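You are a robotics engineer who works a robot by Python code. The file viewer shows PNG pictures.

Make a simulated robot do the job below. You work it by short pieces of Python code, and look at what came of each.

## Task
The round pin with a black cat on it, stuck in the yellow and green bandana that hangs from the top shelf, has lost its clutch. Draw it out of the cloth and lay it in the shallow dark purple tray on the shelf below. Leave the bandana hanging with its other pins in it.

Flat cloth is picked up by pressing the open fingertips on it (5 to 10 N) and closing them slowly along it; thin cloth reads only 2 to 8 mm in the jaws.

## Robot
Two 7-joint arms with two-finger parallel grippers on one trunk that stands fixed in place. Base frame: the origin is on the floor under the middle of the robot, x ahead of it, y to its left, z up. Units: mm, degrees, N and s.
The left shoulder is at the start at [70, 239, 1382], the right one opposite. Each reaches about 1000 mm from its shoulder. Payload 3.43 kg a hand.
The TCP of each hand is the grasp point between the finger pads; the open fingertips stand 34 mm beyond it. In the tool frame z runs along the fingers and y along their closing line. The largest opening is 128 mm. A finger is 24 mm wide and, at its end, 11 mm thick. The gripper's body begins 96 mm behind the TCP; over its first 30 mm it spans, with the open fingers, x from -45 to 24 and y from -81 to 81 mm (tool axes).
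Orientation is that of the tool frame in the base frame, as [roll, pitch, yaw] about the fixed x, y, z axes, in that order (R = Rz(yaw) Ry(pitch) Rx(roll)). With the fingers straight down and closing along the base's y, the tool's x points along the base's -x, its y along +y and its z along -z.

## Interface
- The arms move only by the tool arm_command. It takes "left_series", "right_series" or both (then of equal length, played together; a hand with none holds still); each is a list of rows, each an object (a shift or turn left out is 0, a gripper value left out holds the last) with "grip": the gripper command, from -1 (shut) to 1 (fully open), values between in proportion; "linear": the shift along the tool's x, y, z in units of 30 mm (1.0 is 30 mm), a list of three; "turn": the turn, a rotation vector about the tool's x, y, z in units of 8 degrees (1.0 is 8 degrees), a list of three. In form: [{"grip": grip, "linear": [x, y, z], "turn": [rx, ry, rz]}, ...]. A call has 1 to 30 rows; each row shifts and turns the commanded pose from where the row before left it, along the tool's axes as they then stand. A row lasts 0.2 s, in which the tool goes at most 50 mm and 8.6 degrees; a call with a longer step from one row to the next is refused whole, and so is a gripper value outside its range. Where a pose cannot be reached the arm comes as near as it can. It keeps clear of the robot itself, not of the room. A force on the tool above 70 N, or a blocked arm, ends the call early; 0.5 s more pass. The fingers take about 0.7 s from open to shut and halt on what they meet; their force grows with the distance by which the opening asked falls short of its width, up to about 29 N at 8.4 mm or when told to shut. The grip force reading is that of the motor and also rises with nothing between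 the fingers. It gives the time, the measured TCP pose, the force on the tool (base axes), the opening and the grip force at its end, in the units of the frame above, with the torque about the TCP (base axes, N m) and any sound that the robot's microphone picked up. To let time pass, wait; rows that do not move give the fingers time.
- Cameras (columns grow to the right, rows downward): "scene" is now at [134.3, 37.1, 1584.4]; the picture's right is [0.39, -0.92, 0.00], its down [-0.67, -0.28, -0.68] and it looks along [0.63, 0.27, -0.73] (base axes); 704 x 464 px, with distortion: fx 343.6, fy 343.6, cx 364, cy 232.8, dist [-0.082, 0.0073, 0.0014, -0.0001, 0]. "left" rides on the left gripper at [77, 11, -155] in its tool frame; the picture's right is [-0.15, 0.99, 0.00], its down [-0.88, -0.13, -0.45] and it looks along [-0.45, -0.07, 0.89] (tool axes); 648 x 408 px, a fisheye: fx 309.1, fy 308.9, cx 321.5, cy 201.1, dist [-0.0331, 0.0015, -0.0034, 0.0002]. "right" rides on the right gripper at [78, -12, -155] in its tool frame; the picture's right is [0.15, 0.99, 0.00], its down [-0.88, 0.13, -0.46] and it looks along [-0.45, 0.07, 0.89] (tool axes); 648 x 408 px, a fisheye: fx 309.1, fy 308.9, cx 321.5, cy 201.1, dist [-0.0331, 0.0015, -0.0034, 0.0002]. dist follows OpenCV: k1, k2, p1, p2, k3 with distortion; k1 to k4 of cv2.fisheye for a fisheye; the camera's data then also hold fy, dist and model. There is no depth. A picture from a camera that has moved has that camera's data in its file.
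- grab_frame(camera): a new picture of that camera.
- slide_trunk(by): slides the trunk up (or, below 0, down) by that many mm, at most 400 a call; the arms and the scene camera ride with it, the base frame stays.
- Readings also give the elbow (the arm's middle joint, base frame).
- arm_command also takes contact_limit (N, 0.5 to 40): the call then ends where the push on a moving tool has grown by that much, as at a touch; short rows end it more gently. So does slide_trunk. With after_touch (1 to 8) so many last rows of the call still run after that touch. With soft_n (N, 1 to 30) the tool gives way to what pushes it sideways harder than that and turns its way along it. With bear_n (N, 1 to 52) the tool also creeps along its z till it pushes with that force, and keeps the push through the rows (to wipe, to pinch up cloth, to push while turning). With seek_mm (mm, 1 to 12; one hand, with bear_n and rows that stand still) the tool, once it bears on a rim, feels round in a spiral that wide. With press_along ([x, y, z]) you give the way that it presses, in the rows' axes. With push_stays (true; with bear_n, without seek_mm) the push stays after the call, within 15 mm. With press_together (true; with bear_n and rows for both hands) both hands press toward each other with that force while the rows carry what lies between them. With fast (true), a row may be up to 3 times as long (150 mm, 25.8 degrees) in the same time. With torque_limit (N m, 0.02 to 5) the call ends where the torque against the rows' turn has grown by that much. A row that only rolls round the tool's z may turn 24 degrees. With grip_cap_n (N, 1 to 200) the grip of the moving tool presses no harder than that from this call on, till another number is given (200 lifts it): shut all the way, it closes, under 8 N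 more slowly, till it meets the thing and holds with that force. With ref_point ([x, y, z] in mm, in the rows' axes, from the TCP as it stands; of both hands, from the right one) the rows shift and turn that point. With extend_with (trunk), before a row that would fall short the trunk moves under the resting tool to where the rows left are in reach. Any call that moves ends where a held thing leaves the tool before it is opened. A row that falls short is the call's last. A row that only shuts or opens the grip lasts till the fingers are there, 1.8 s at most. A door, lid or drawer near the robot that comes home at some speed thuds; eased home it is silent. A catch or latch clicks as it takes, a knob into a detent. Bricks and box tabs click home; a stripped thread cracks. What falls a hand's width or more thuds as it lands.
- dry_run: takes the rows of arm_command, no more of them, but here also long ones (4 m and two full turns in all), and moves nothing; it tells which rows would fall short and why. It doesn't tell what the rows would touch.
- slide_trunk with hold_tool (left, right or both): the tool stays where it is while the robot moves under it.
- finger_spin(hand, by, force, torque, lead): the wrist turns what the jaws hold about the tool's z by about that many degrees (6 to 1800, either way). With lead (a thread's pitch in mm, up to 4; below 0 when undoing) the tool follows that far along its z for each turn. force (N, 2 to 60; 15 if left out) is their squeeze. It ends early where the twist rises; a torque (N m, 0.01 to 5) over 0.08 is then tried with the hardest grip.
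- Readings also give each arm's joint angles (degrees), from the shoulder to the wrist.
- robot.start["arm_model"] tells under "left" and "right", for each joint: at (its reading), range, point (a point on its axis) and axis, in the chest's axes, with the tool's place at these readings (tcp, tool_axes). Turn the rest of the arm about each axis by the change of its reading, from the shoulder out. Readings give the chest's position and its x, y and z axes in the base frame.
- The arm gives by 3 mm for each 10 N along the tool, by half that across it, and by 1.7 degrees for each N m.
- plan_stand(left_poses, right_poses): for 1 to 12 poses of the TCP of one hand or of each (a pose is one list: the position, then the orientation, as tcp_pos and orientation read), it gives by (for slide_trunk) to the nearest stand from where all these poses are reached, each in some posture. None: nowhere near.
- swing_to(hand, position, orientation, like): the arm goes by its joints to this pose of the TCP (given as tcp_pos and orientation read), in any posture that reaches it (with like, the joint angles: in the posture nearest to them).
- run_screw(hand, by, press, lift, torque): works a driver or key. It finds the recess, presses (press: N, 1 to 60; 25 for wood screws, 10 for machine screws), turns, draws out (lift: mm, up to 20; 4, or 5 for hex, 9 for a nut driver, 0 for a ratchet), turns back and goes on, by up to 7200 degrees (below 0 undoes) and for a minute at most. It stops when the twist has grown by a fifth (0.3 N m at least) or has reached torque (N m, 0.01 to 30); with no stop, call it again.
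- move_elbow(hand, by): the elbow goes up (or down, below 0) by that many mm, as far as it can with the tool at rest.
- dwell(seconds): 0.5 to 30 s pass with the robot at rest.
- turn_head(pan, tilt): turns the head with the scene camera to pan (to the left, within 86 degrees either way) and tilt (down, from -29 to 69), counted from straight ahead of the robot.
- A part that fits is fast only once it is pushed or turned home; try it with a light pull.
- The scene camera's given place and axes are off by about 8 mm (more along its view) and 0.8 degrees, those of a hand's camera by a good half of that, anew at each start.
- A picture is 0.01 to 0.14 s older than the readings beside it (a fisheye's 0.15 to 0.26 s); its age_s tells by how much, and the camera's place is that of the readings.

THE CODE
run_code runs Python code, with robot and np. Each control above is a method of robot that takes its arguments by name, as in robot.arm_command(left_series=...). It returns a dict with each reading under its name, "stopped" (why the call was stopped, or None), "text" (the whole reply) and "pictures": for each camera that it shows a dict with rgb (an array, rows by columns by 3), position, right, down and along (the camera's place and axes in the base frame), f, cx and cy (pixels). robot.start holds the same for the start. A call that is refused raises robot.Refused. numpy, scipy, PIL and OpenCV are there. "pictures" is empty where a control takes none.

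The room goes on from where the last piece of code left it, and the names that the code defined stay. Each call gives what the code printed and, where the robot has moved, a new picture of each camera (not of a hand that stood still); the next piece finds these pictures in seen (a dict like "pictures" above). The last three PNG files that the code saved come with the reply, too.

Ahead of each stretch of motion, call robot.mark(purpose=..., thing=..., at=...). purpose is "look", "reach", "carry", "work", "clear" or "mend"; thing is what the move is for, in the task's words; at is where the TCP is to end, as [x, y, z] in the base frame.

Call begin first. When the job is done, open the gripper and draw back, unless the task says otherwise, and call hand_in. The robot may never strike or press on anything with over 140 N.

Request:
begin()

```text
The code runs in /workdir/runs/start0.
time_s: 0.0
left_tcp_pos: [351.4, 546.8, 1356.7]
left_orientation: [-179.9, -0.1, 180.0]
left_wrist_force: [0.9, -0.5, 0.2]
left_wrist_torque: [0.04, -0.02, -0.04]
left_grip_width: 128.1
left_grasp_force: 0.1
left_joint angles: [24.3, 117.7, -11.6, 116.6, 119.1, -91.4, 18.2]
left_elbow: [21.1, 624.9, 1571.2]
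right_tcp_pos: [438.8, 52.0, 1362.2]
right_orientation: [-179.9, -0.2, 180.0]
right_wrist_force: [-0.1, 1.2, 0.1]
right_wrist_torque: [-0.02, 0.01, 0.02]
right_grip_width: 128.1
right_grasp_force: 0.0
right_joint angles: [129.5, 10.3, -100.1, 106.8, -52.9, 78.2, -91.0]
right_elbow: [403.8, -285.7, 1649.0]
trunk travel left (down, up): [-862.0, 78.0]
chest position: [2.1, 3.3, 1381.3]
chest axes: [[1.0, -0.0002, -0.0026], [0.0002, 1.0, -0.0021], [0.0026, 0.0021, 1.0]]
head pan, tilt: [22.9, 46.7]
at 0 s; pictures: scene, right, left
```

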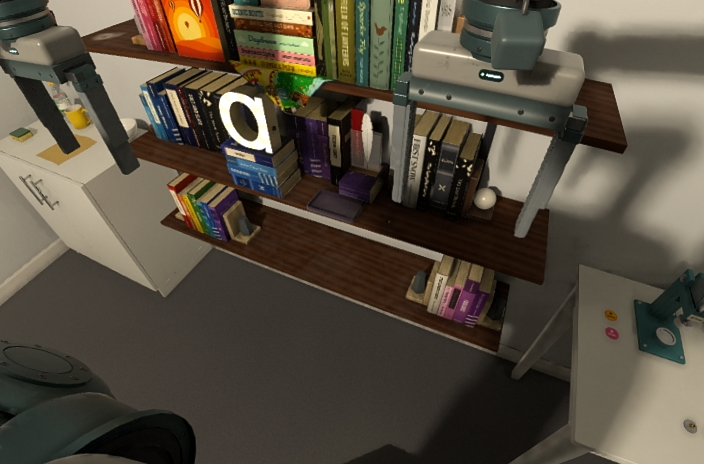

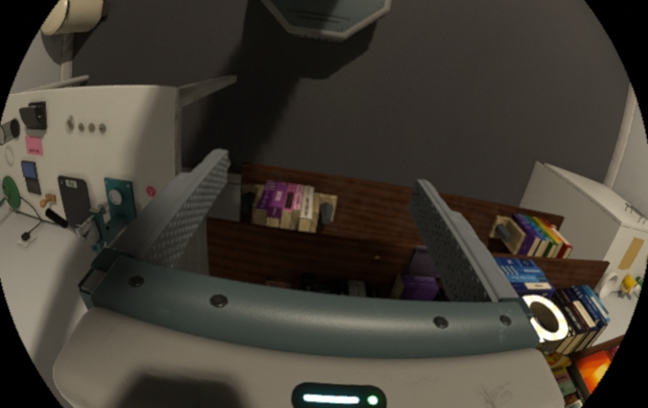

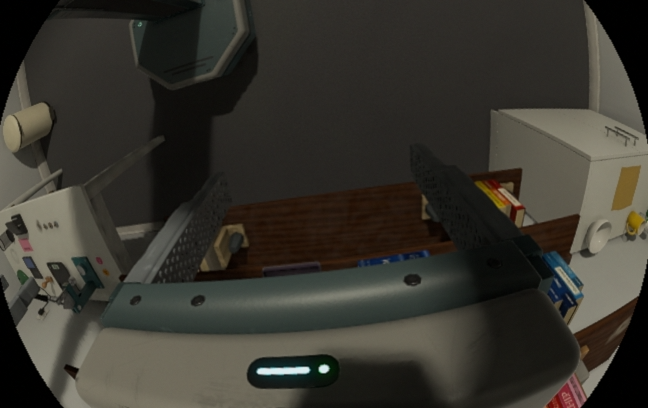

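```python
import cv2
from PIL import Image
s=robot.start
print(s.keys())
print(s['text'])
for k,p in s['pictures'].items():
    print(k,{a:(b if a!='rgb' else b.shape) for a,b in p.items()})
print(s['arm_model'])
def crop(p,box,sc,name):
    im=Image.fromarray(p['rgb'] if isinstance(p,dict) else p).crop(box)
    im=im.resize((int(im.width*sc),int(im.height*sc)),Image.BICUBIC); im.save(name)
crop(s['pictures']['scene'],(200,30,420,240),5,'a.png')
```

```text
dict_keys(['stopped', 'text', 'time_s', 'left_tcp_pos', 'left_orientation', 'left_wrist_force', 'left_wrist_torque', 'left_grip_width', 'left_grasp_force', 'left_joint angles', 'left_elbow', 'right_tcp_pos', 'right_orientation', 'right_wrist_force', 'right_wrist_torque', 'right_grip_width', 'right_grasp_force', 'right_joint angles', 'right_elbow', 'trunk travel left (down, up)', 'chest position', 'chest axes', 'head pan, tilt', 'pictures', 'arm_model'])
time_s: 0.0
left_tcp_pos: [351.4, 546.8, 1356.7]
left_orientation: [-179.9, -0.1, 180.0]
left_wrist_force: [0.9, -0.5, 0.2]
left_wrist_torque: [0.04, -0.02, -0.04]
left_grip_width: 128.1
left_grasp_force: 0.1
left_joint angles: [24.3, 117.7, -11.6, 116.6, 119.1, -91.4, 18.2]
left_elbow: [21.1, 624.9, 1571.2]
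right_tcp_pos: [438.8, 52.0, 1362.2]
right_orientation: [-179.9, -0.2, 180.0]
right_wrist_force: [-0.1, 1.2, 0.1]
right_wrist_torque: [-0.02, 0.01, 0.02]
right_grip_width: 128.1
right_grasp_force: 0.0
right_joint angles: [129.5, 10.3, -100.1, 106.8, -52.9, 78.2, -91.0]
right_elbow: [403.8, -285.7, 1649.0]
trunk travel left (down, up): [-862.0, 78.0]
chest position: [2.1, 3.3, 1381.3]
chest axes: [[1.0, -0.0002, -0.0026], [0.0002, 1.0, -0.0021], [0.0026, 0.0021, 1.0]]
head pan, tilt: [22.9, 46.7]
scene {'position': array([ 134.3,   37.1, 1584.4]), 'right': array([ 3.895e-01, -9.210e-01,  9.000e-04]), 'down': array([-0.6722, -0.285 , -0.6833]), 'along': array([ 0.6296,  0.2656, -0.7301]), 'f': 343.6, 'cx': 364.0, 'cy': 232.8, 'fy': 343.6, 'dist': array([-0.082 ,  0.0073,  0.0014, -0.0001,  0.    ]), 'model': 'radial', 'age_s': 0.046, 'rgb': (464, 704, 3)}
right {'position': array([ 361.6,   41.1, 1517.9]), 'right': array([-0.1462,  0.9892, -0.0013]), 'down': array([0.8812, 0.1309, 0.4542]), 'along': array([ 0.4495,  0.0652, -0.8909]), 'f': 309.1, 'cx': 321.5, 'cy': 201.1, 'fy': 308.9, 'dist': array([-0.0331,  0.0015, -0.0034,  0.0002]), 'model': 'fisheye', 'age_s': 0.178, 'rgb': (408, 648, 3)}
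left {'position': array([ 272.9,  557.6, 1514.9]), 'right': array([ 0.1449,  0.9894, -0.0026]), 'down': array([ 0.8812, -0.1279,  0.4551]), 'along': array([ 0.45  , -0.0682, -0.8905]), 'f': 309.1, 'cx': 321.5, 'cy': 201.1, 'fy': 308.9, 'dist': array([-0.0331,  0.0015, -0.0034,  0.0002]), 'model': 'fisheye', 'age_s': 0.161, 'rgb': (408, 648, 3)}
{'left': {'at': [24.3, 117.74, -11.56, 116.58, 119.09, -91.42, 18.24], 'range': [[-66.0, 170.0], [-23.0, 147.0], [-147.0, 147.0], [2.0, 144.0], [-164.0, 164.0], [-115.0, 115.0], [-172.0, 172.0]], 'point': [[66.4, 160.5, 0.9], [66.4, 236.6, 1.0], [41.6, 350.2, 55.7], [15.4, 618.4, 191.3], [126.1, 611.9, 210.3], [343.4, 540.4, 216.7], [343.7, 540.5, 161.7]], 'axis': [[0.0, -1.0, -0.0021], [0.9103, -0.0008, 0.4139], [0.1926, -0.8842, -0.4255], [0.1765, 0.4577, -0.8714], [-0.9495, 0.3126, -0.0281], [-0.3127, -0.9499, -0.0043], [-0.0045, -0.003, 1.0]], 'slides': [False, False, False, False, False, False, False], 'tcp': [344.5, 541.1, -19.3], 'tool_axes': [[-1.0, -0.0003, -0.0045], [-0.0004, 1.0, 0.003], [0.0045, 0.003, -1.0]]}, 'right': {'at': [129.45, 10.29, -100.12, 106.78, -52.92, 78.2, -90.98], 'range': [[-66.0, 170.0], [-23.0, 147.0], [-147.0, 147.0], [2.0, 144.0], [-164.0, 164.0], [-115.0, 115.0], [-172.0, 172.0]], 'point': [[66.4, -166.1, 0.2], [66.4, -242.3, 0.0], [163.8, -265.4, 80.6], [399.2, -287.7, 267.9], [427.2, -178.7, 265.6], [431.4, 45.4, 219.5], [431.6, 45.6, 164.5]], 'axis': [[0.0, -1.0, -0.0021], [0.6375, 0.0016, -0.7705], [0.7581, -0.1799, 0.6269], [-0.6034, 0.1713, 0.7788], [0.0181, 0.9794, -0.2014], [-0.9998, 0.0176, -0.0042], [0.0043, 0.0031, -1.0]], 'slides': [False, False, False, False, False, False, False], 'tcp': [432.4, 46.2, -16.5], 'tool_axes': [[-1.0, 0.0004, -0.0043], [0.0004, 1.0, 0.0031], [0.0043, 0.0031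, -1.0]]}}
at 0 s; pictures: a.png
```

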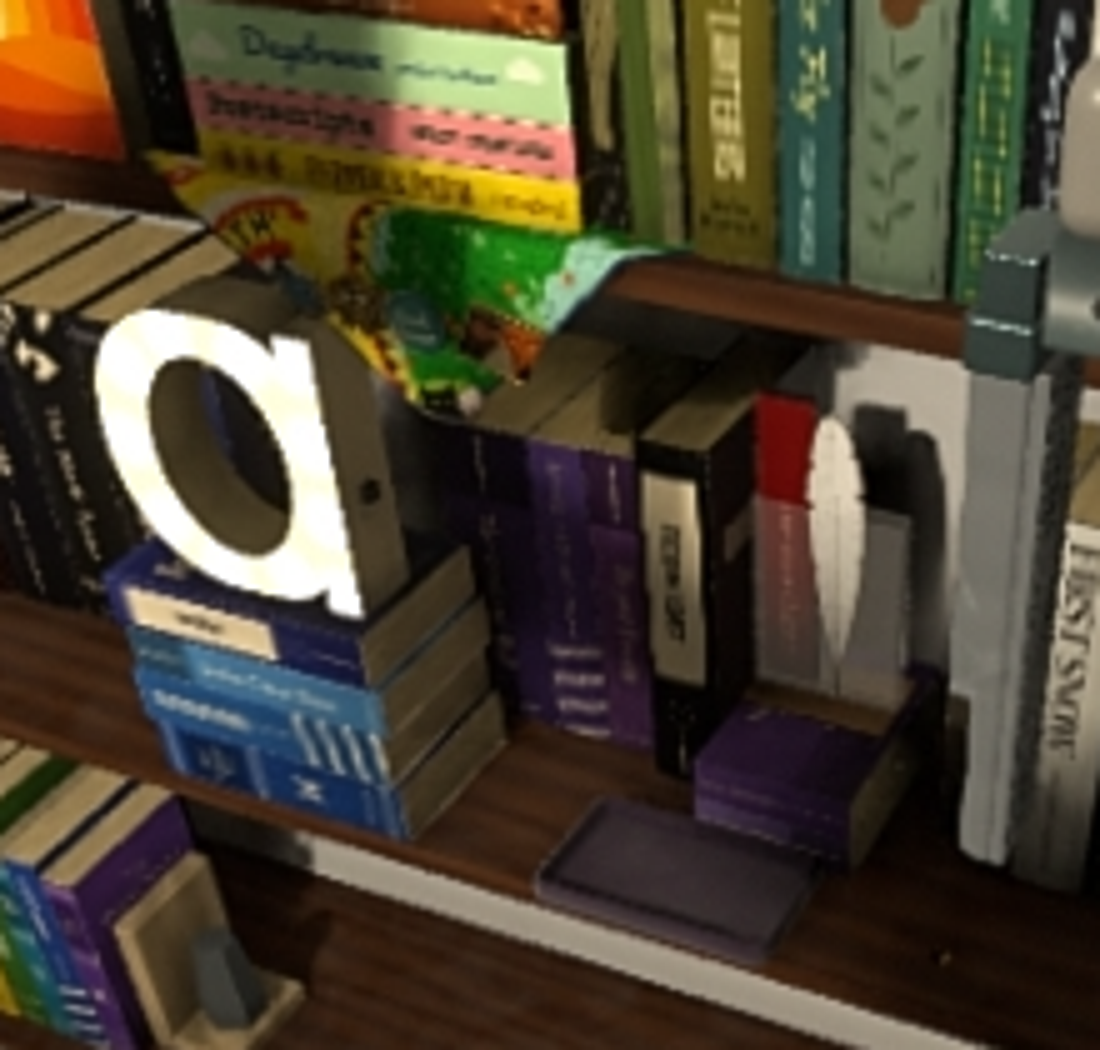

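```python
from scipy.spatial.transform import Rotation as Rot
np.set_printoptions(precision=3,suppress=True)
def Kof(p): return np.array([[p['f'],0,p['cx']],[0,p.get('fy',p['f']),p['cy']],[0,0,1.]])
def Rof(p): return np.stack([p['right'],p['down'],p['along']],1)
def ray(p,uv):
    pt=np.array([[uv]],float)
    if p['model']=='fisheye': n=cv2.fisheye.undistortPoints(pt,Kof(p),np.array(p['dist'],float))
    else: n=cv2.undistortPointsIter(pt,Kof(p),np.array(p['dist'],float),None,None,(3,100,1e-9))
    d=Rof(p)@np.array([*n[0,0],1.]); return np.array(p['position'],float),d/np.linalg.norm(d)
def proj(p,X):
    X=np.atleast_2d(np.array(X,float)); c=(X-p['position'])@Rof(p)
    if p['model']=='fisheye': u,_=cv2.fisheye.projectPoints(c[:,None,:].copy(),np.zeros(3),np.zeros(3),Kof(p),np.array(p['dist'],float))
    else: u,_=cv2.projectPoints(c,np.zeros(3),np.zeros(3),Kof(p),np.array(p['dist'],float))
    return u.reshape(-1,2).squeeze()
def tri(*obs):
    A=np.zeros((3,3));b=np.zeros(3);rs=[ray(p,uv) for p,uv in obs]
    for o,d in rs:
        M=np.eye(3)-np.outer(d,d);A+=M;b+=M@o
    X=np.linalg.solve(A,b)
    return X,[float(np.linalg.norm(np.cross(X-o,d))) for o,d in rs]
def onplane(p,uv,n,c):
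    o,d=ray(p,uv);n=np.array(n,float);return o+d*(c-n@o)/(n@d)
P0=s['pictures']
def cropg(p,box,sc,name,gamma=1.0,step=None):
    a=p['rgb'] if isinstance(p,dict) else p
    a=(255*(np.clip(a,0,255)/255.)**gamma).astype(np.uint8)
    im=Image.fromarray(a).crop(box); im=im.resize((int(im.width*sc),int(im.height*sc)),Image.BICUBIC)
    if step:
        from PIL import ImageDraw
        d=ImageDraw.Draw(im)
        for x in range((box[0]//step+1)*step,box[2],step):
            X=(x-box[0]+.5)*sc; d.line([(X,0),(X,8)],fill=(255,255,0)); d.text((X+2,8),str(x),fill=(255,255,0))
            for y in range((box[1]//step+1)*step,box[3],step):
                Y=(y-box[1]+.5)*sc; d.ellipse([X-1,Y-1,X+1,Y+1],fill=(0,255,255))
        for y in range((box[1]//step+1)*step,box[3],step):
            Y=(y-box[1]+.5)*sc; d.line([(0,Y),(8,Y)],fill=(255,255,0)); d.text((10,Y-5),str(y),fill=(255,255,0))
    im.save(name)
cropg(P0['right'],(340,180,648,408),4,'a.png',0.6,20)
cropg(P0['left'],(240,140,648,408),3,'b.png',0.6,20)
cropg(P0['scene'],(60,0,660,370),2,'c.png',0.7,50)
```

```text
at 0 s; pictures: a.png, b.png, c.png
```

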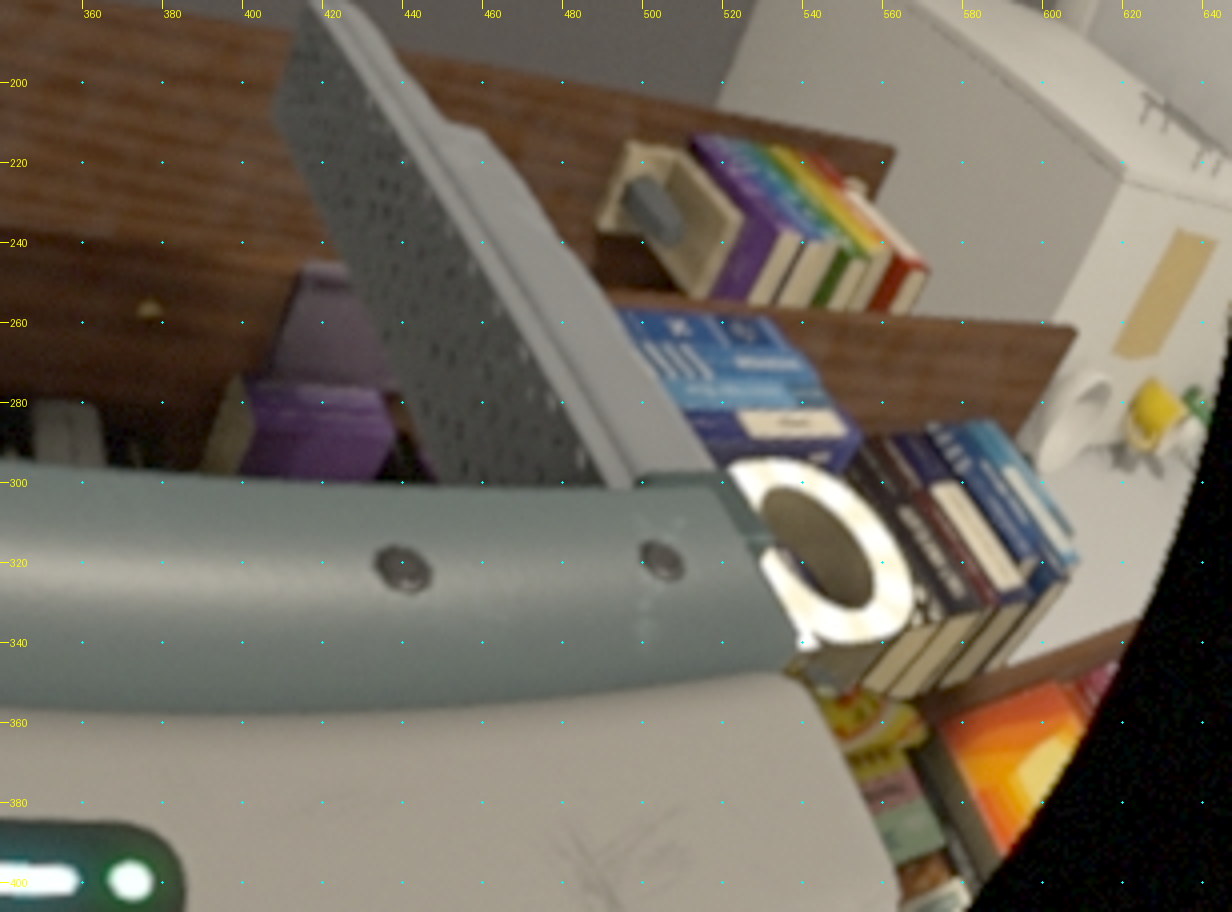

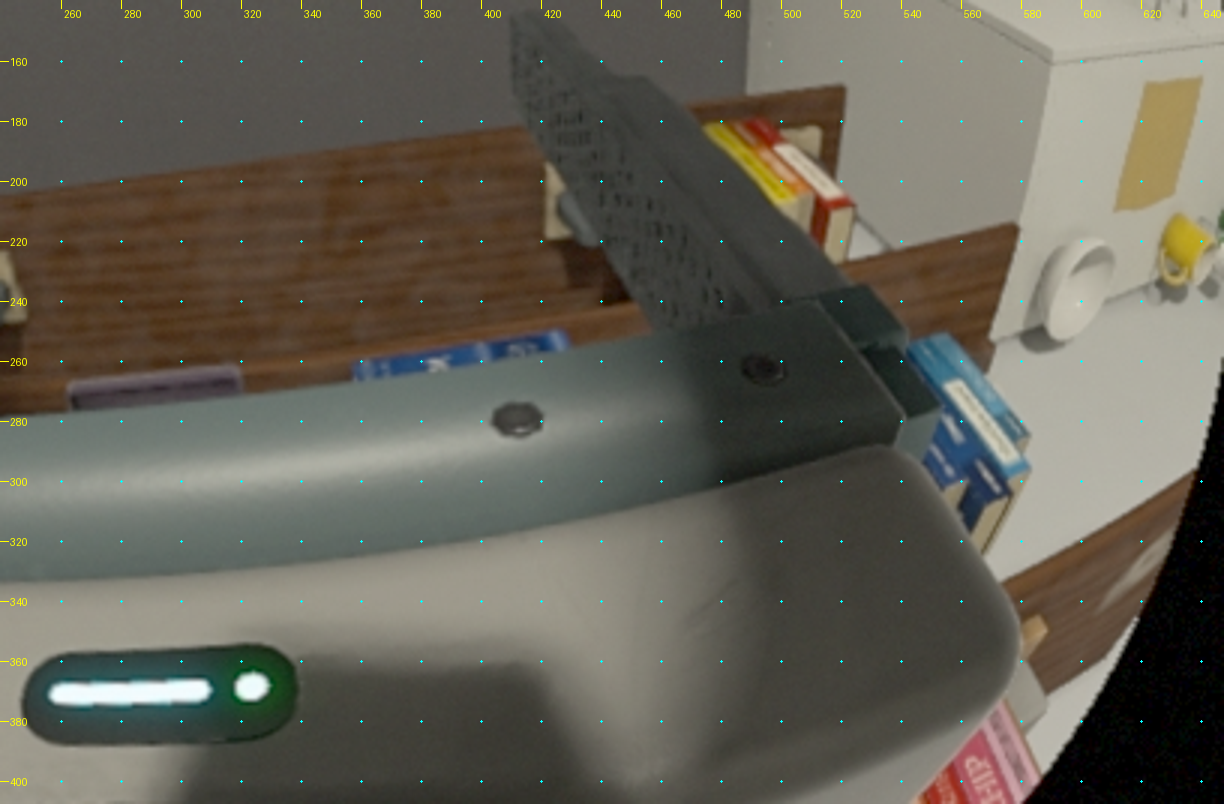

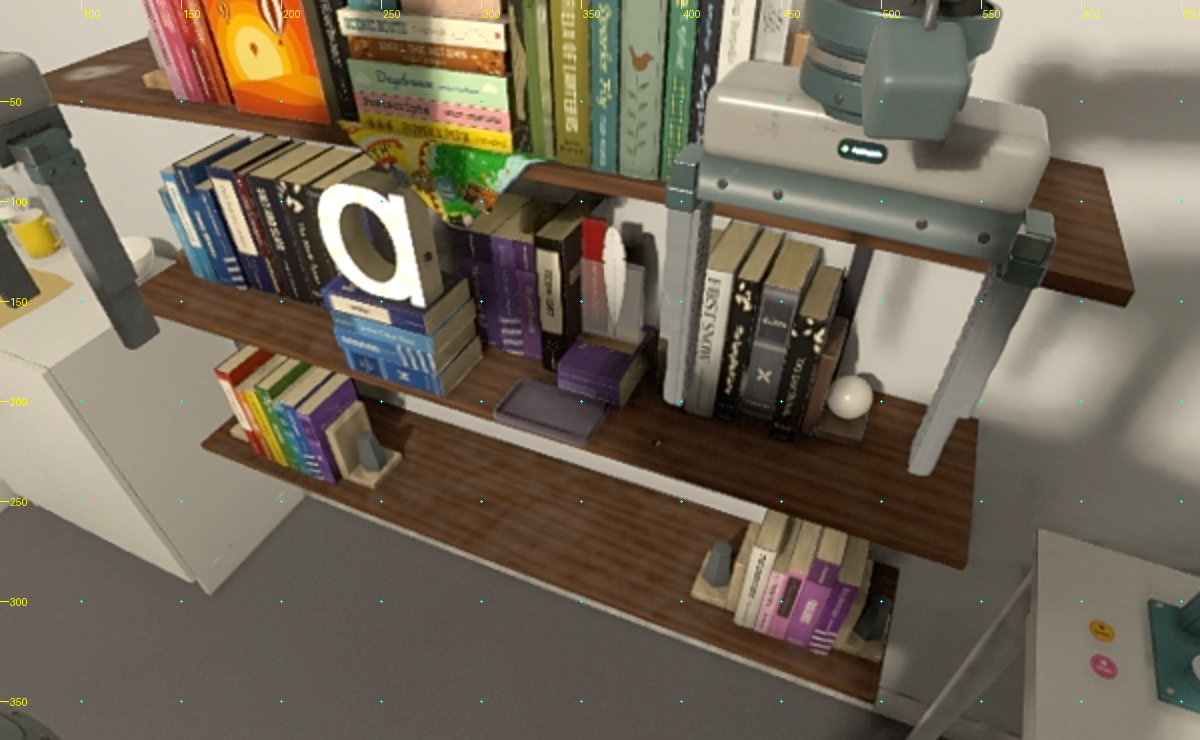

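```python
S,Rr,L=P0['scene'],P0['right'],P0['left']
print('clutch',tri((S,(387.5,220.5)),(Rr,(377,257))))
print('tray FR',tri((S,(353,220)),(Rr,(416,245)),(L,(262,267))))
print('tray FL',tri((S,(307,206)),(L,(320,262))))
print('mid shelf FL',tri((Rr,(609,261)),(L,(579,214.5))))
print('low shelf FL',tri((S,(160,221)),(Rr,(563,216)),(L,(521,168))))
print('blue book bottom R',tri((S,(281,197)),(L,(357,260))))
print('blue book bottom L',tri((S,(234,183)),(L,(427,250)),(Rr,(531,258))))
print('a top right',tri((S,(262,98)),(Rr,(541,341.5))))
print('bandana left top',tri((S,(229,60.5)),(Rr,(571,364))))
print('orange book',tri((S,(224,62)),(Rr,(574,360))))
```

```text
clutch (array([847.68 , 263.276, 846.482]), [3.537889733295019, 3.53788973329504])
tray FR (array([750.065, 332.526, 909.377]), [2.367316925472282, 5.47255029705237, 4.415857914022568])
tray FL (array([754.776, 481.591, 901.781]), [1.701301672595389, 1.7013016725953876])
mid shelf FL (array([ 776.33 , 1344.627,  880.097]), [10.383509937433983, 10.38350993743388])
low shelf FL (array([ 769.842, 1325.725,  496.651]), [4.106749154349729, 10.975821280443606, 14.667524334589194])
blue book bottom R (array([760.851, 574.882, 902.102]), [0.5062328617303986, 0.5062328617303781])
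blue book bottom L (array([769.983, 761.504, 896.661]), [2.567893130969996, 3.7407685456178714, 6.277361852809149])
a top right (array([ 764.145,  568.239, 1225.898]), [8.413067928100709, 8.413067928100984])
bandana left top (array([ 789.154,  664.791, 1294.21 ]), [7.945363609532014, 7.945363609531555])
orange book (array([ 787.747,  681.061, 1288.063]), [6.800240079610853, 6.800240079610629])
at 0 s; pictures: none, as the robot has not moved
```

```python
def rpy(R): return Rot.from_matrix(R).as_euler('xyz',degrees=True)
def Rm(o): return Rot.from_euler('xyz',o,degrees=True).as_matrix()
def frame(z,x):
    z=np.array(z,float);z/=np.linalg.norm(z);x=np.array(x,float);x-=z*(x@z);x/=np.linalg.norm(x)
    return np.stack([x,np.cross(z,x),z],1)
for xs in (-1,1):
    poses=[[*p,*rpy(frame(z,[0,0,xs]))] for p,z in (([750,500,1200],[1,0,-.02]),([600,500,1200],[1,0,-.02]),([780,410,935],[.6,0,-.8]))]
    poses=[[float(a) for a in q] for q in poses]
    print(xs,robot.plan_stand(left_poses=poses)['text'])
fr=[robot.grab_frame(camera='scene')['pictures']['scene'] for i in range(8)]
av=np.mean([f['rgb'] for f in fr],0)
cropg(av,(220,50,340,125),10,'a.png',0.7,10)
```

```text
-1 by: -100.0
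1 by: -100.0
at 0 s; pictures: scene, a.png
```

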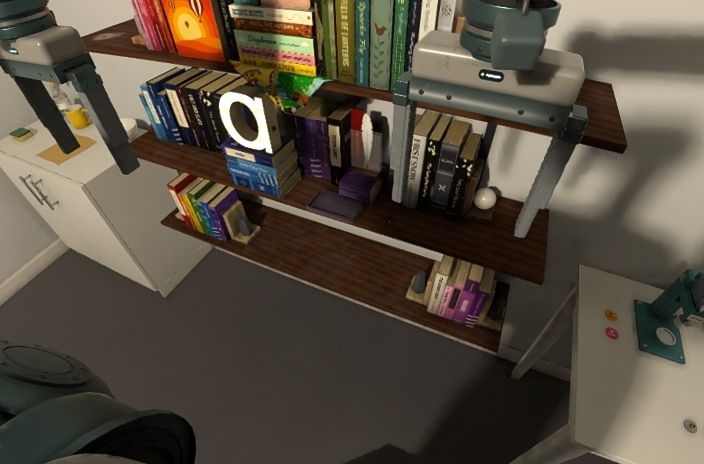

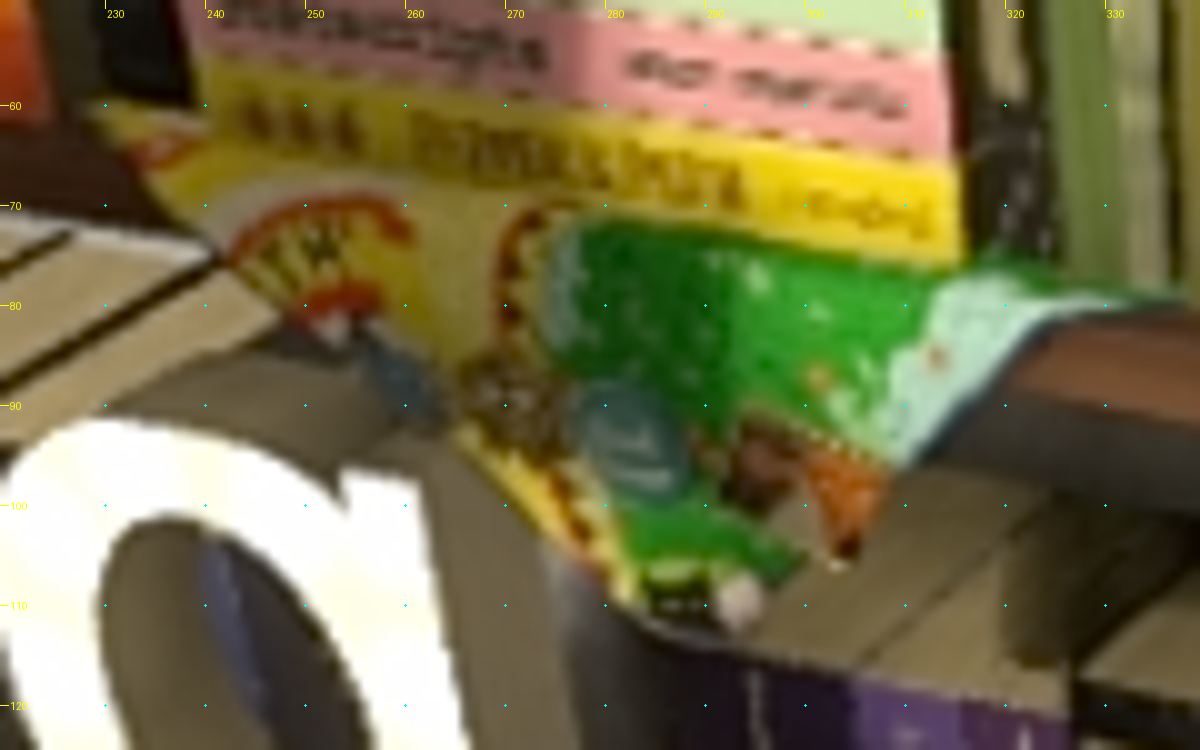

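```python
S0=dict(fr[0]);S0['rgb']=av
robot.mark(purpose='reach',thing='round pin with a black cat',at=[351,547,1137])
r=robot.slide_trunk(by=-220)
r=robot.turn_head(pan=32,tilt=22)
print(r['text'])
def avg(cam,n=8):
    fr=[robot.grab_frame(camera=cam)['pictures'][cam] for i in range(n)]
    p=dict(fr[-1]);p['rgb']=np.mean([f['rgb'] for f in fr],0);return p
S1=avg('scene')
print(proj(S1,[790,500,1200]))
```

```text
time_s: 4.7
left_tcp_pos: [352.0, 547.1, 1137.5]
left_orientation: [-179.9, -0.2, 180.0]
left_wrist_force: [0.7, -0.3, -0.4]
left_wrist_torque: [-0.01, -0.01, 0.0]
left_grip_width: 128.1
left_grasp_force: 0.0
left_joint angles: [24.1, 117.7, -11.4, 116.3, 119.2, -91.5, 18.1]
left_elbow: [20.5, 621.8, 1349.7]
right_tcp_pos: [437.7, 51.9, 1142.0]
right_orientation: [-179.9, -0.2, 180.0]
right_wrist_force: [0.1, -1.0, 0.0]
right_wrist_torque: [0.02, -0.01, 0.0]
right_grip_width: 128.1
right_grasp_force: 0.2
right_joint angles: [129.5, 10.2, -100.2, 106.6, -52.8, 78.3, -91.1]
right_elbow: [403.2, -287.2, 1430.3]
trunk travel left (down, up): [-642.0, 298.0]
chest position: [4.3, 3.0, 1162.0]
chest axes: [[1.0, 0.0, -0.0026], [0.0, 1.0, -0.002], [0.0026, 0.002, 1.0]]
head pan, tilt: [32.0, 22.0]
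[350.622 187.559]
at 5 s; pictures: scene, right, left
```

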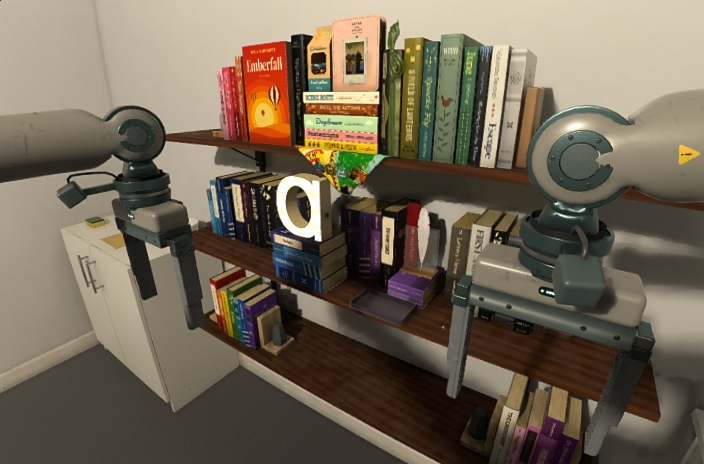

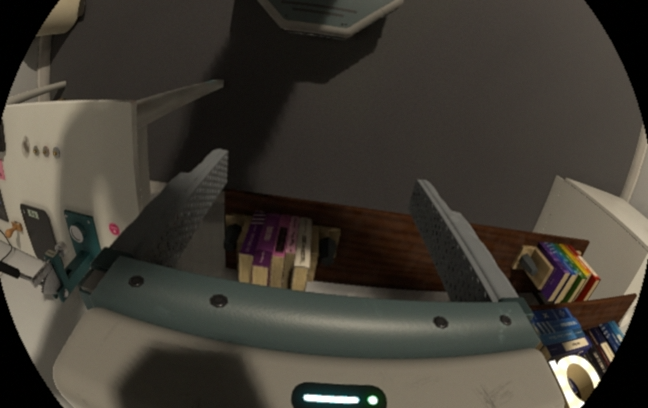

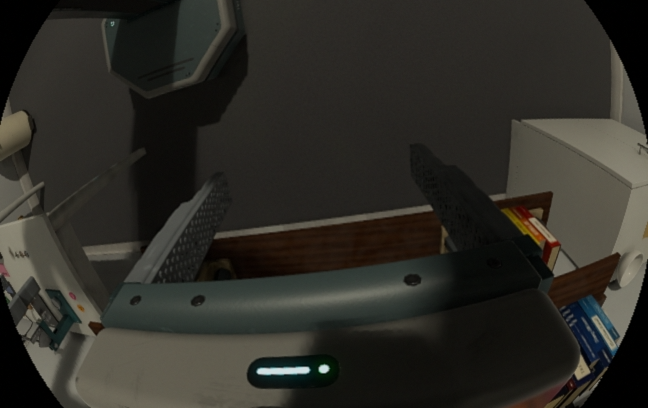

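```python
cropg(S1,(290,135,400,210),11,'a.png',0.75,10)
cropg(S1,(260,200,470,350),6,'b.png',0.6,10)
cropg(S0,(210,120,420,250),6,'c.png',0.6,10)
```

```text
at 5 s; pictures: a.png, b.png, c.png
```

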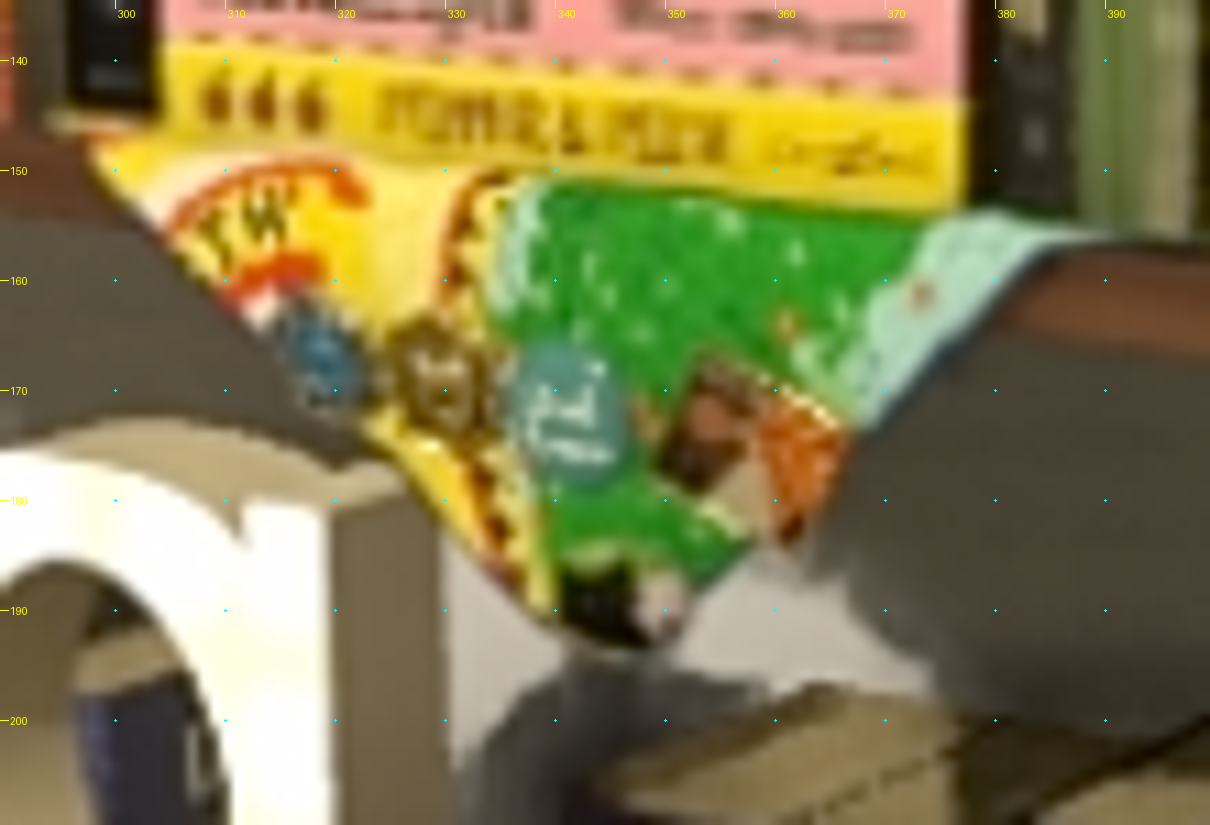

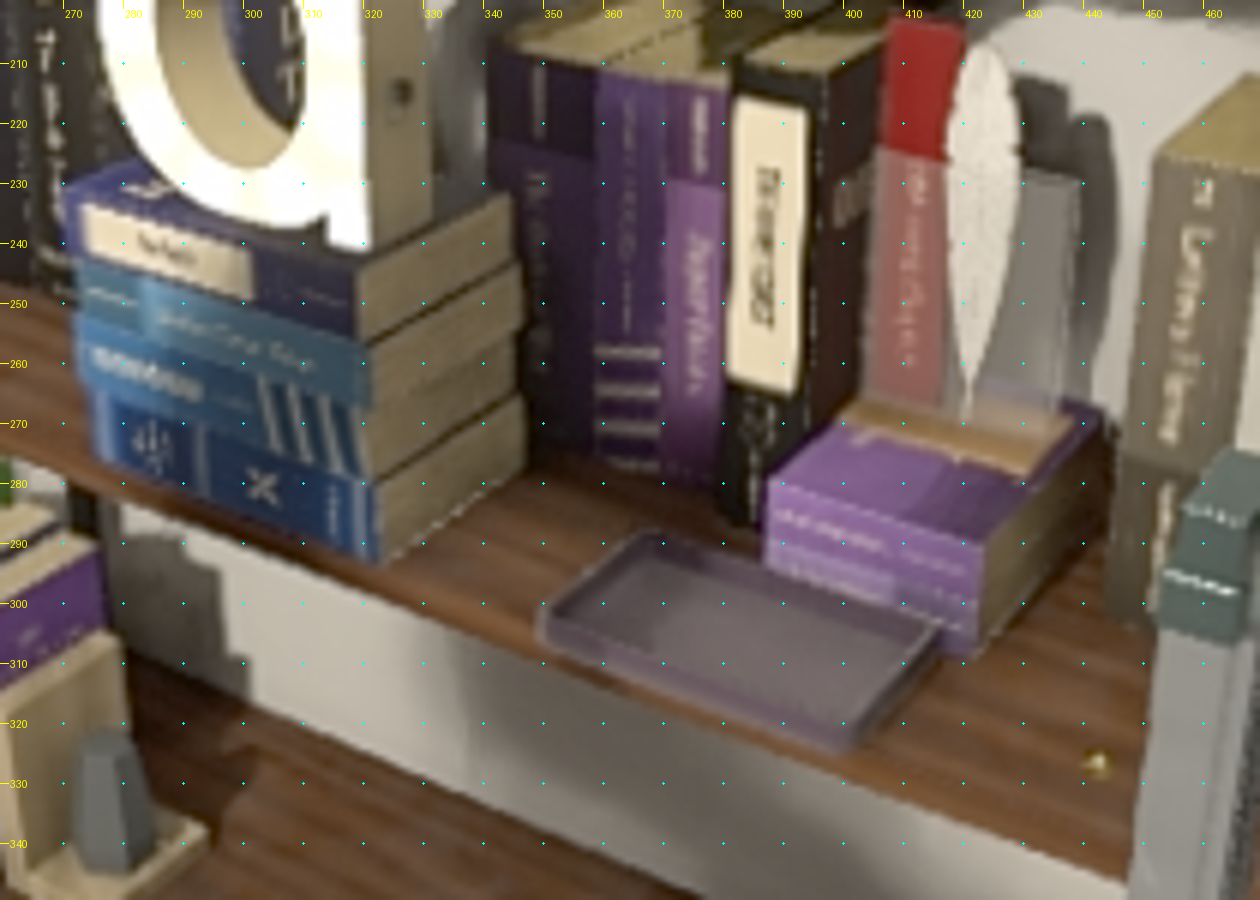

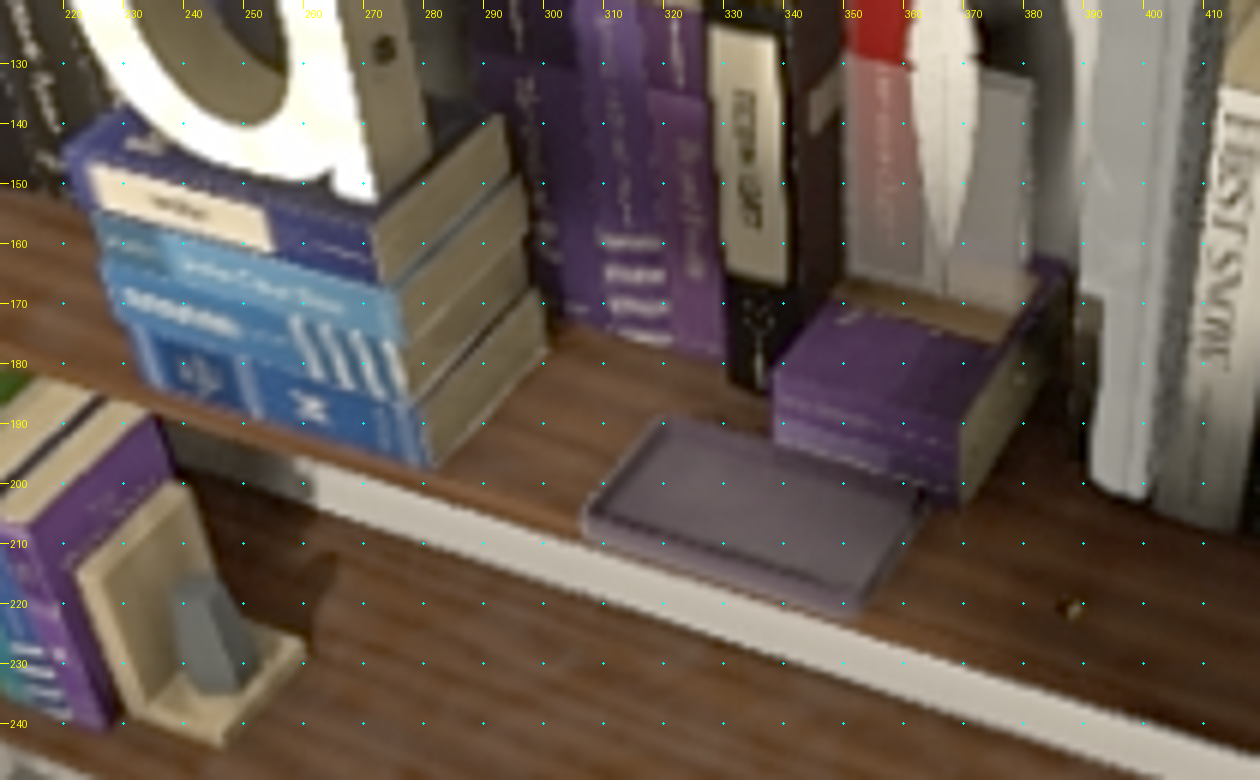

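```python
pairs={'cat':((289,109.3),(346,189)),'catwhite':((293.3,109.5),(349.7,189.3)),'teal':((282.5,93.5),(341.3,172)),'spot':((313.2,85.2),(373.2,161.2)),'spot2':((301.5,87),(361,164)),'wspot':((295.3,77.2),(355.6,154.3)),
'a top r':((261.3,97.8),(319.3,181)),'a bot r':((272,153),(321.3,241)),'a switch':((273.6,127.6),(326.5,214.8)),'X':((261,187),(303.3,280.5)),'bluebr':((281,197),(322.5,293.5)),
'clutch':((387.7,220.7),(442,326.5)),'trayFL':((306.5,204),(349,301)),'trayBL':((320,189),(366.5,287.5)),'trayBR':((364,202),(416,303.5)),'trayFR':((351.5,219),(399.5,320.5)),'purple top FL':((338.5,181),(387.5,279)),'purple top FR':((369,189),(423,289.5))}
for k,(a,b) in pairs.items(): print(k,*tri((S0,a),(S1,b)))
```

```text
cat [ 755.813  489.32  1205.754] [0.012172345139934019, 0.012172345139978608]
catwhite [ 758.327  480.061 1205.751] [0.7717247102039727, 0.7717247102039109]
teal [ 753.27   498.917 1243.797] [0.40558504424787195, 0.40558504424784775]
spot [ 754.125  417.134 1275.535] [0.8824181892445162, 0.8824181892445468]
spot2 [ 754.527  447.34  1266.574] [0.867237920123467, 0.8672379201233894]
wspot [ 755.763  461.244 1285.701] [1.2275888904460535, 1.2275888904459493]
a top r [ 781.039  585.694 1206.717] [0.5435092434562743, 0.5435092434563411]
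a bot r [ 774.332  583.456 1049.686] [0.27010306850303895, 0.2701030685031049]
a switch [ 801.832  583.617 1113.403] [0.9882056004596602, 0.9882056004596761]
X [760.388 643.768 920.366] [0.7356695127029115, 0.7356695127027517]
bluebr [766.751 581.286 895.601] [1.3284890091344894, 1.32848900913446]
clutch [785.568 243.642 907.84 ] [3.331514274831842, 3.331514274831817]
trayFL [749.446 479.901 916.564] [2.1595647573989702, 2.1595647573987593]
trayBL [815.787 469.325 925.563] [1.538893294106672, 1.5388932941066915]
trayBR [807.959 322.925 931.049] [1.4027572020344636, 1.4027572020344559]
trayFR [744.759 334.589 915.961] [2.1507744260436956, 2.150774426043749]
purple top FL [835.164 416.319 958.012] [2.418484349614431, 2.418484349614446]
purple top FR [841.239 320.954 954.065] [0.8966608718243122, 0.896660871824285]
at 5 s; pictures: none, as the robot has not moved
```

```python
from scipy.spatial.transform import Slerp
last=r
def pose(hand='left',r=None):
    r=r or last
    return np.array(r[hand+'_tcp_pos'],float),Rm(r[hand+'_orientation'])
def g_of(w): return float(np.clip(2*w/128-1,-1,1))
def rows_from(p0,R0,ps,Rs,gs=None):
    rows=[];p,R=p0,R0
    for i,(q,Q) in enumerate(zip(ps,Rs)):
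        row={'linear':[float(a) for a in R.T@(q-p)/30],'turn':[float(a) for a in Rot.from_matrix(R.T@Q).as_rotvec(degrees=True)/8]}
        if gs is not None and gs[i] is not None: row['grip']=float(gs[i])
        rows.append(row);p,R=q,Q
    return rows
def ease(n):
    t=np.arange(1,n+1)/n; return 0.5*t+0.5*(3*t*t-2*t**3)
def line(p0,R0,p1,R1,n,via=None):
    t=ease(n);p1=np.array(p1,float)
    if via is None: ps=[p0+(p1-p0)*a for a in t]
    else: ps=[(1-a)**2*p0+2*a*(1-a)*np.array(via,float)+a*a*p1 for a in t]
    Rs=list(Slerp([0,1],Rot.from_matrix([R0,R1]))(np.clip(t,0,1)).as_matrix())
    return ps,Rs
RH=frame([1,0,0],[0,0,-1])
p0,R0=pose()
ps,Rs=line(p0,R0,[620,488,1206],RH,15)
rows=rows_from(p0,R0,ps,Rs,[g_of(128+(52-128)*a) for a in ease(15)])
print(robot.dry_run(left_series=rows)['text'])
RT=frame([.55,0,-.83],[0,0,-1])
rows2=rows_from(p0,R0,ps+[np.array(a,float) for a in ([722,488,1206],[640,488,1206],[660,420,1040],[762,402,940])],Rs+[RH,RH,frame([.8,0,-.6],[0,0,-1]),RT])
print(robot.dry_run(left_series=rows2)['text'])
```

```text
every row is in reach
every row is in reach
at 5 s; pictures: scene
```

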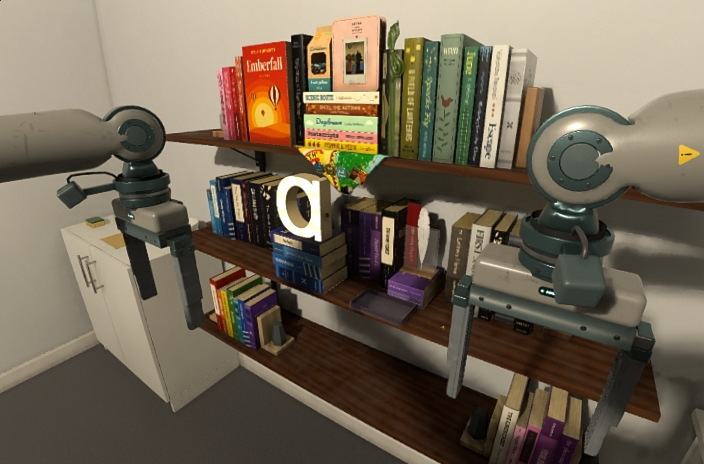

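```python
robot.mark(purpose='reach',thing='round pin with a black cat',at=[620,488,1206])
last=robot.arm_command(left_series=rows)
print(last['text'])
L1=avg('left');S2=avg('scene')
u=proj(L1,[754,488,1206]);print(u)
def flipview(p,c,h,sc,name,gamma=.75):
    a=(255*(np.clip(p['rgb'],0,255)/255.)**gamma).astype(np.uint8)
    im=Image.fromarray(a).crop((int(c[0]-h),int(c[1]-h),int(c[0]+h),int(c[1]+h))).resize((2*h*sc,2*h*sc),Image.BICUBIC).rotate(180);im.save(name)
flipview(L1,u,90,6,'a.png')
```

```text
time_s: 9.1
left_tcp_pos: [617.7, 487.5, 1209.4]
left_orientation: [60.2, 89.8, 60.1]
left_wrist_force: [0.3, 0.1, 0.8]
left_wrist_torque: [0.0, 0.02, -0.01]
left_grip_width: 52.1
left_grasp_force: 0.1
left_joint angles: [49.7, 91.0, -41.2, 129.0, 13.1, -38.9, 80.1]
left_elbow: [97.1, 669.5, 1168.0]
right_tcp_pos: [439.2, 50.9, 1142.1]
right_orientation: [-179.9, -0.2, 180.0]
right_wrist_force: [-0.6, -0.2, -0.1]
right_wrist_torque: [0.03, 0.02, 0.0]
right_grip_width: 128.1
right_grasp_force: 0.0
right_joint angles: [129.5, 10.2, -100.1, 106.7, -52.8, 78.3, -91.0]
right_elbow: [403.4, -284.9, 1429.1]
left joints allow a turn about the tool's z of: [250.0, -90.0]
trunk travel left (down, up): [-642.0, 298.0]
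chest position: [4.7, 3.0, 1162.0]
chest axes: [[1.0, 0.0, -0.0029], [0.0, 1.0, -0.0021], [0.0029, 0.0021, 1.0]]
head pan, tilt: [32.0, 22.0]
[322.307 130.685]
at 9 s; pictures: scene, left, a.png
```

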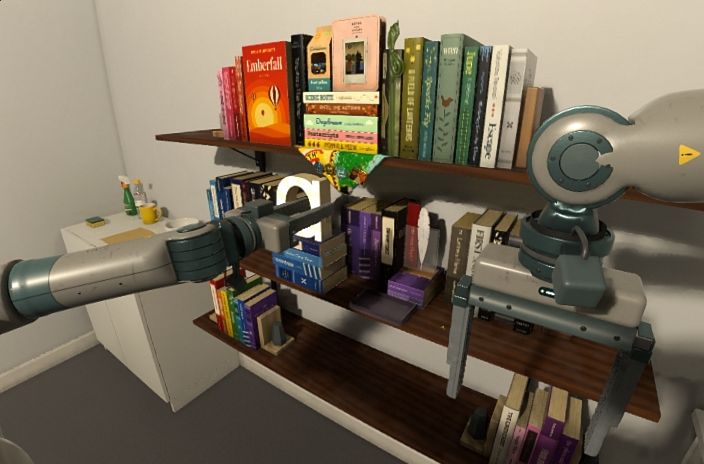

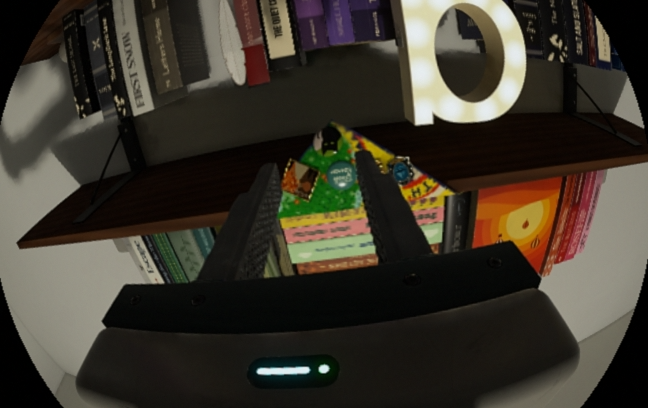

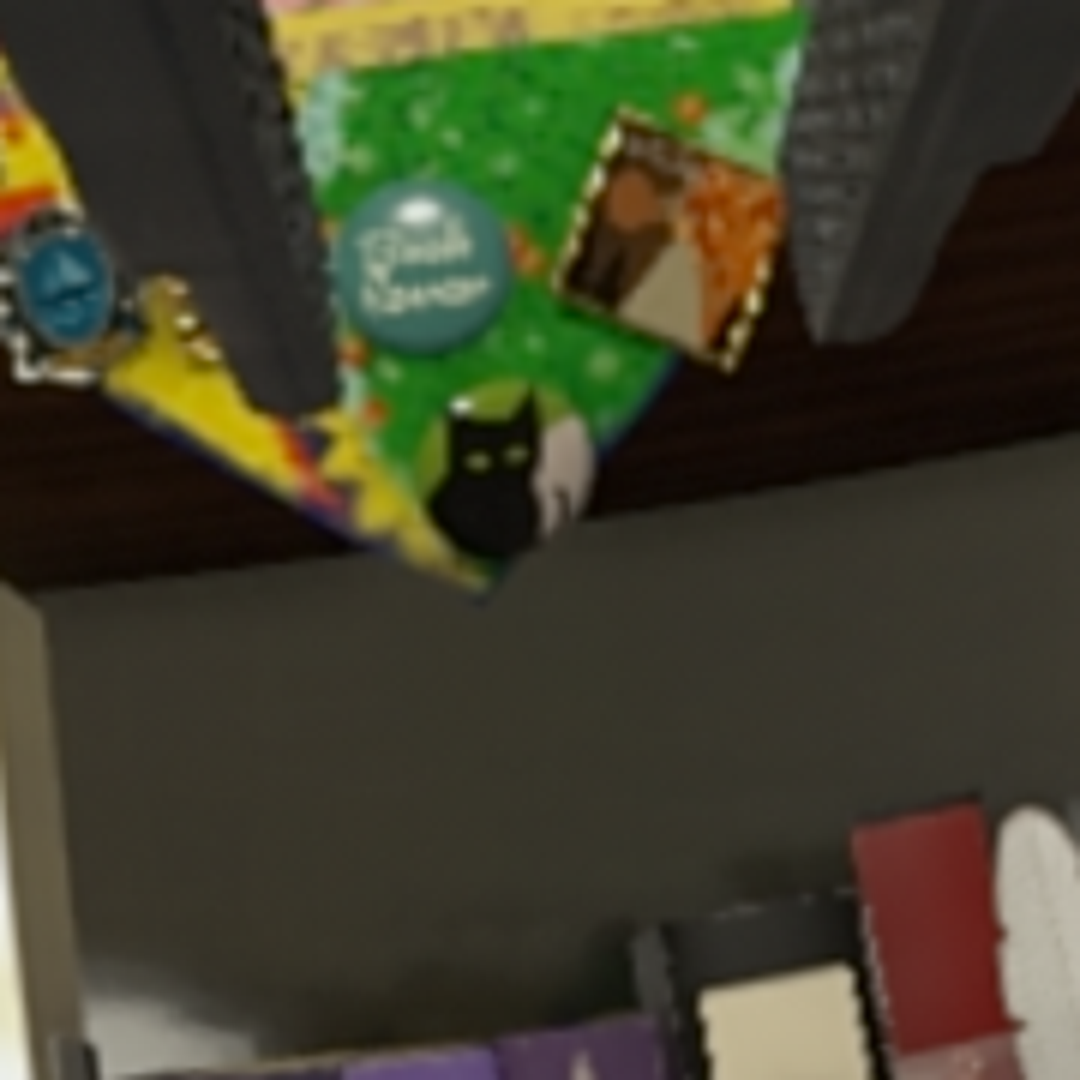

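```python
L1=avg('left',16)
cropg(L1,(250,110,400,210),8,'a.png',0.55,10)
cropg(P0['left'],(170,150,260,230),10,'b.png',0.6,10)
cropg(P0['left'],(390,125,480,205),10,'c.png',0.6,10)
def toolpts(r,pts,hand='left'):
    p,R=pose(hand,r);return np.array(pts,float)@R.T+p
for P,rr,w in ((P0['left'],s,128.1),(L1,last,52.1)):
    p,R=pose('left',rr)
    print('cam in tool',R.T@(P['position']-p),(R.T@Rof(P)).T)
    for sy in(-1,1):
        print(w,sy,proj(P,toolpts(rr,[[12,sy*w/2,34],[0,sy*w/2,34],[-12,sy*w/2,34],[12,sy*(w/2+11),34]])).round(1).tolist())
```

```text
cam in tool [  78.776   10.524 -158.081] [[-0.145  0.989  0.001]
 [-0.88  -0.129 -0.456]
 [-0.452 -0.067  0.89 ]]
128.1 -1 [[229.0, 173.2], [233.3, 188.8], [237.6, 203.7], [214.8, 175.7]]
128.1 1 [[415.3, 147.7], [415.8, 164.3], [416.2, 180.2], [430.5, 146.1]]
cam in tool [  76.361   10.496 -156.352] [[-0.148  0.989 -0.001]
 [-0.88  -0.132 -0.456]
 [-0.452 -0.066  0.89 ]]
52.1 -1 [[280.7, 162.5], [284.2, 179.0], [287.6, 194.8], [264.7, 165.0]]
52.1 1 [[359.6, 151.3], [361.4, 168.3], [363.1, 184.7], [376.2, 149.3]]
at 9 s; pictures: a.png, b.png, c.png
```

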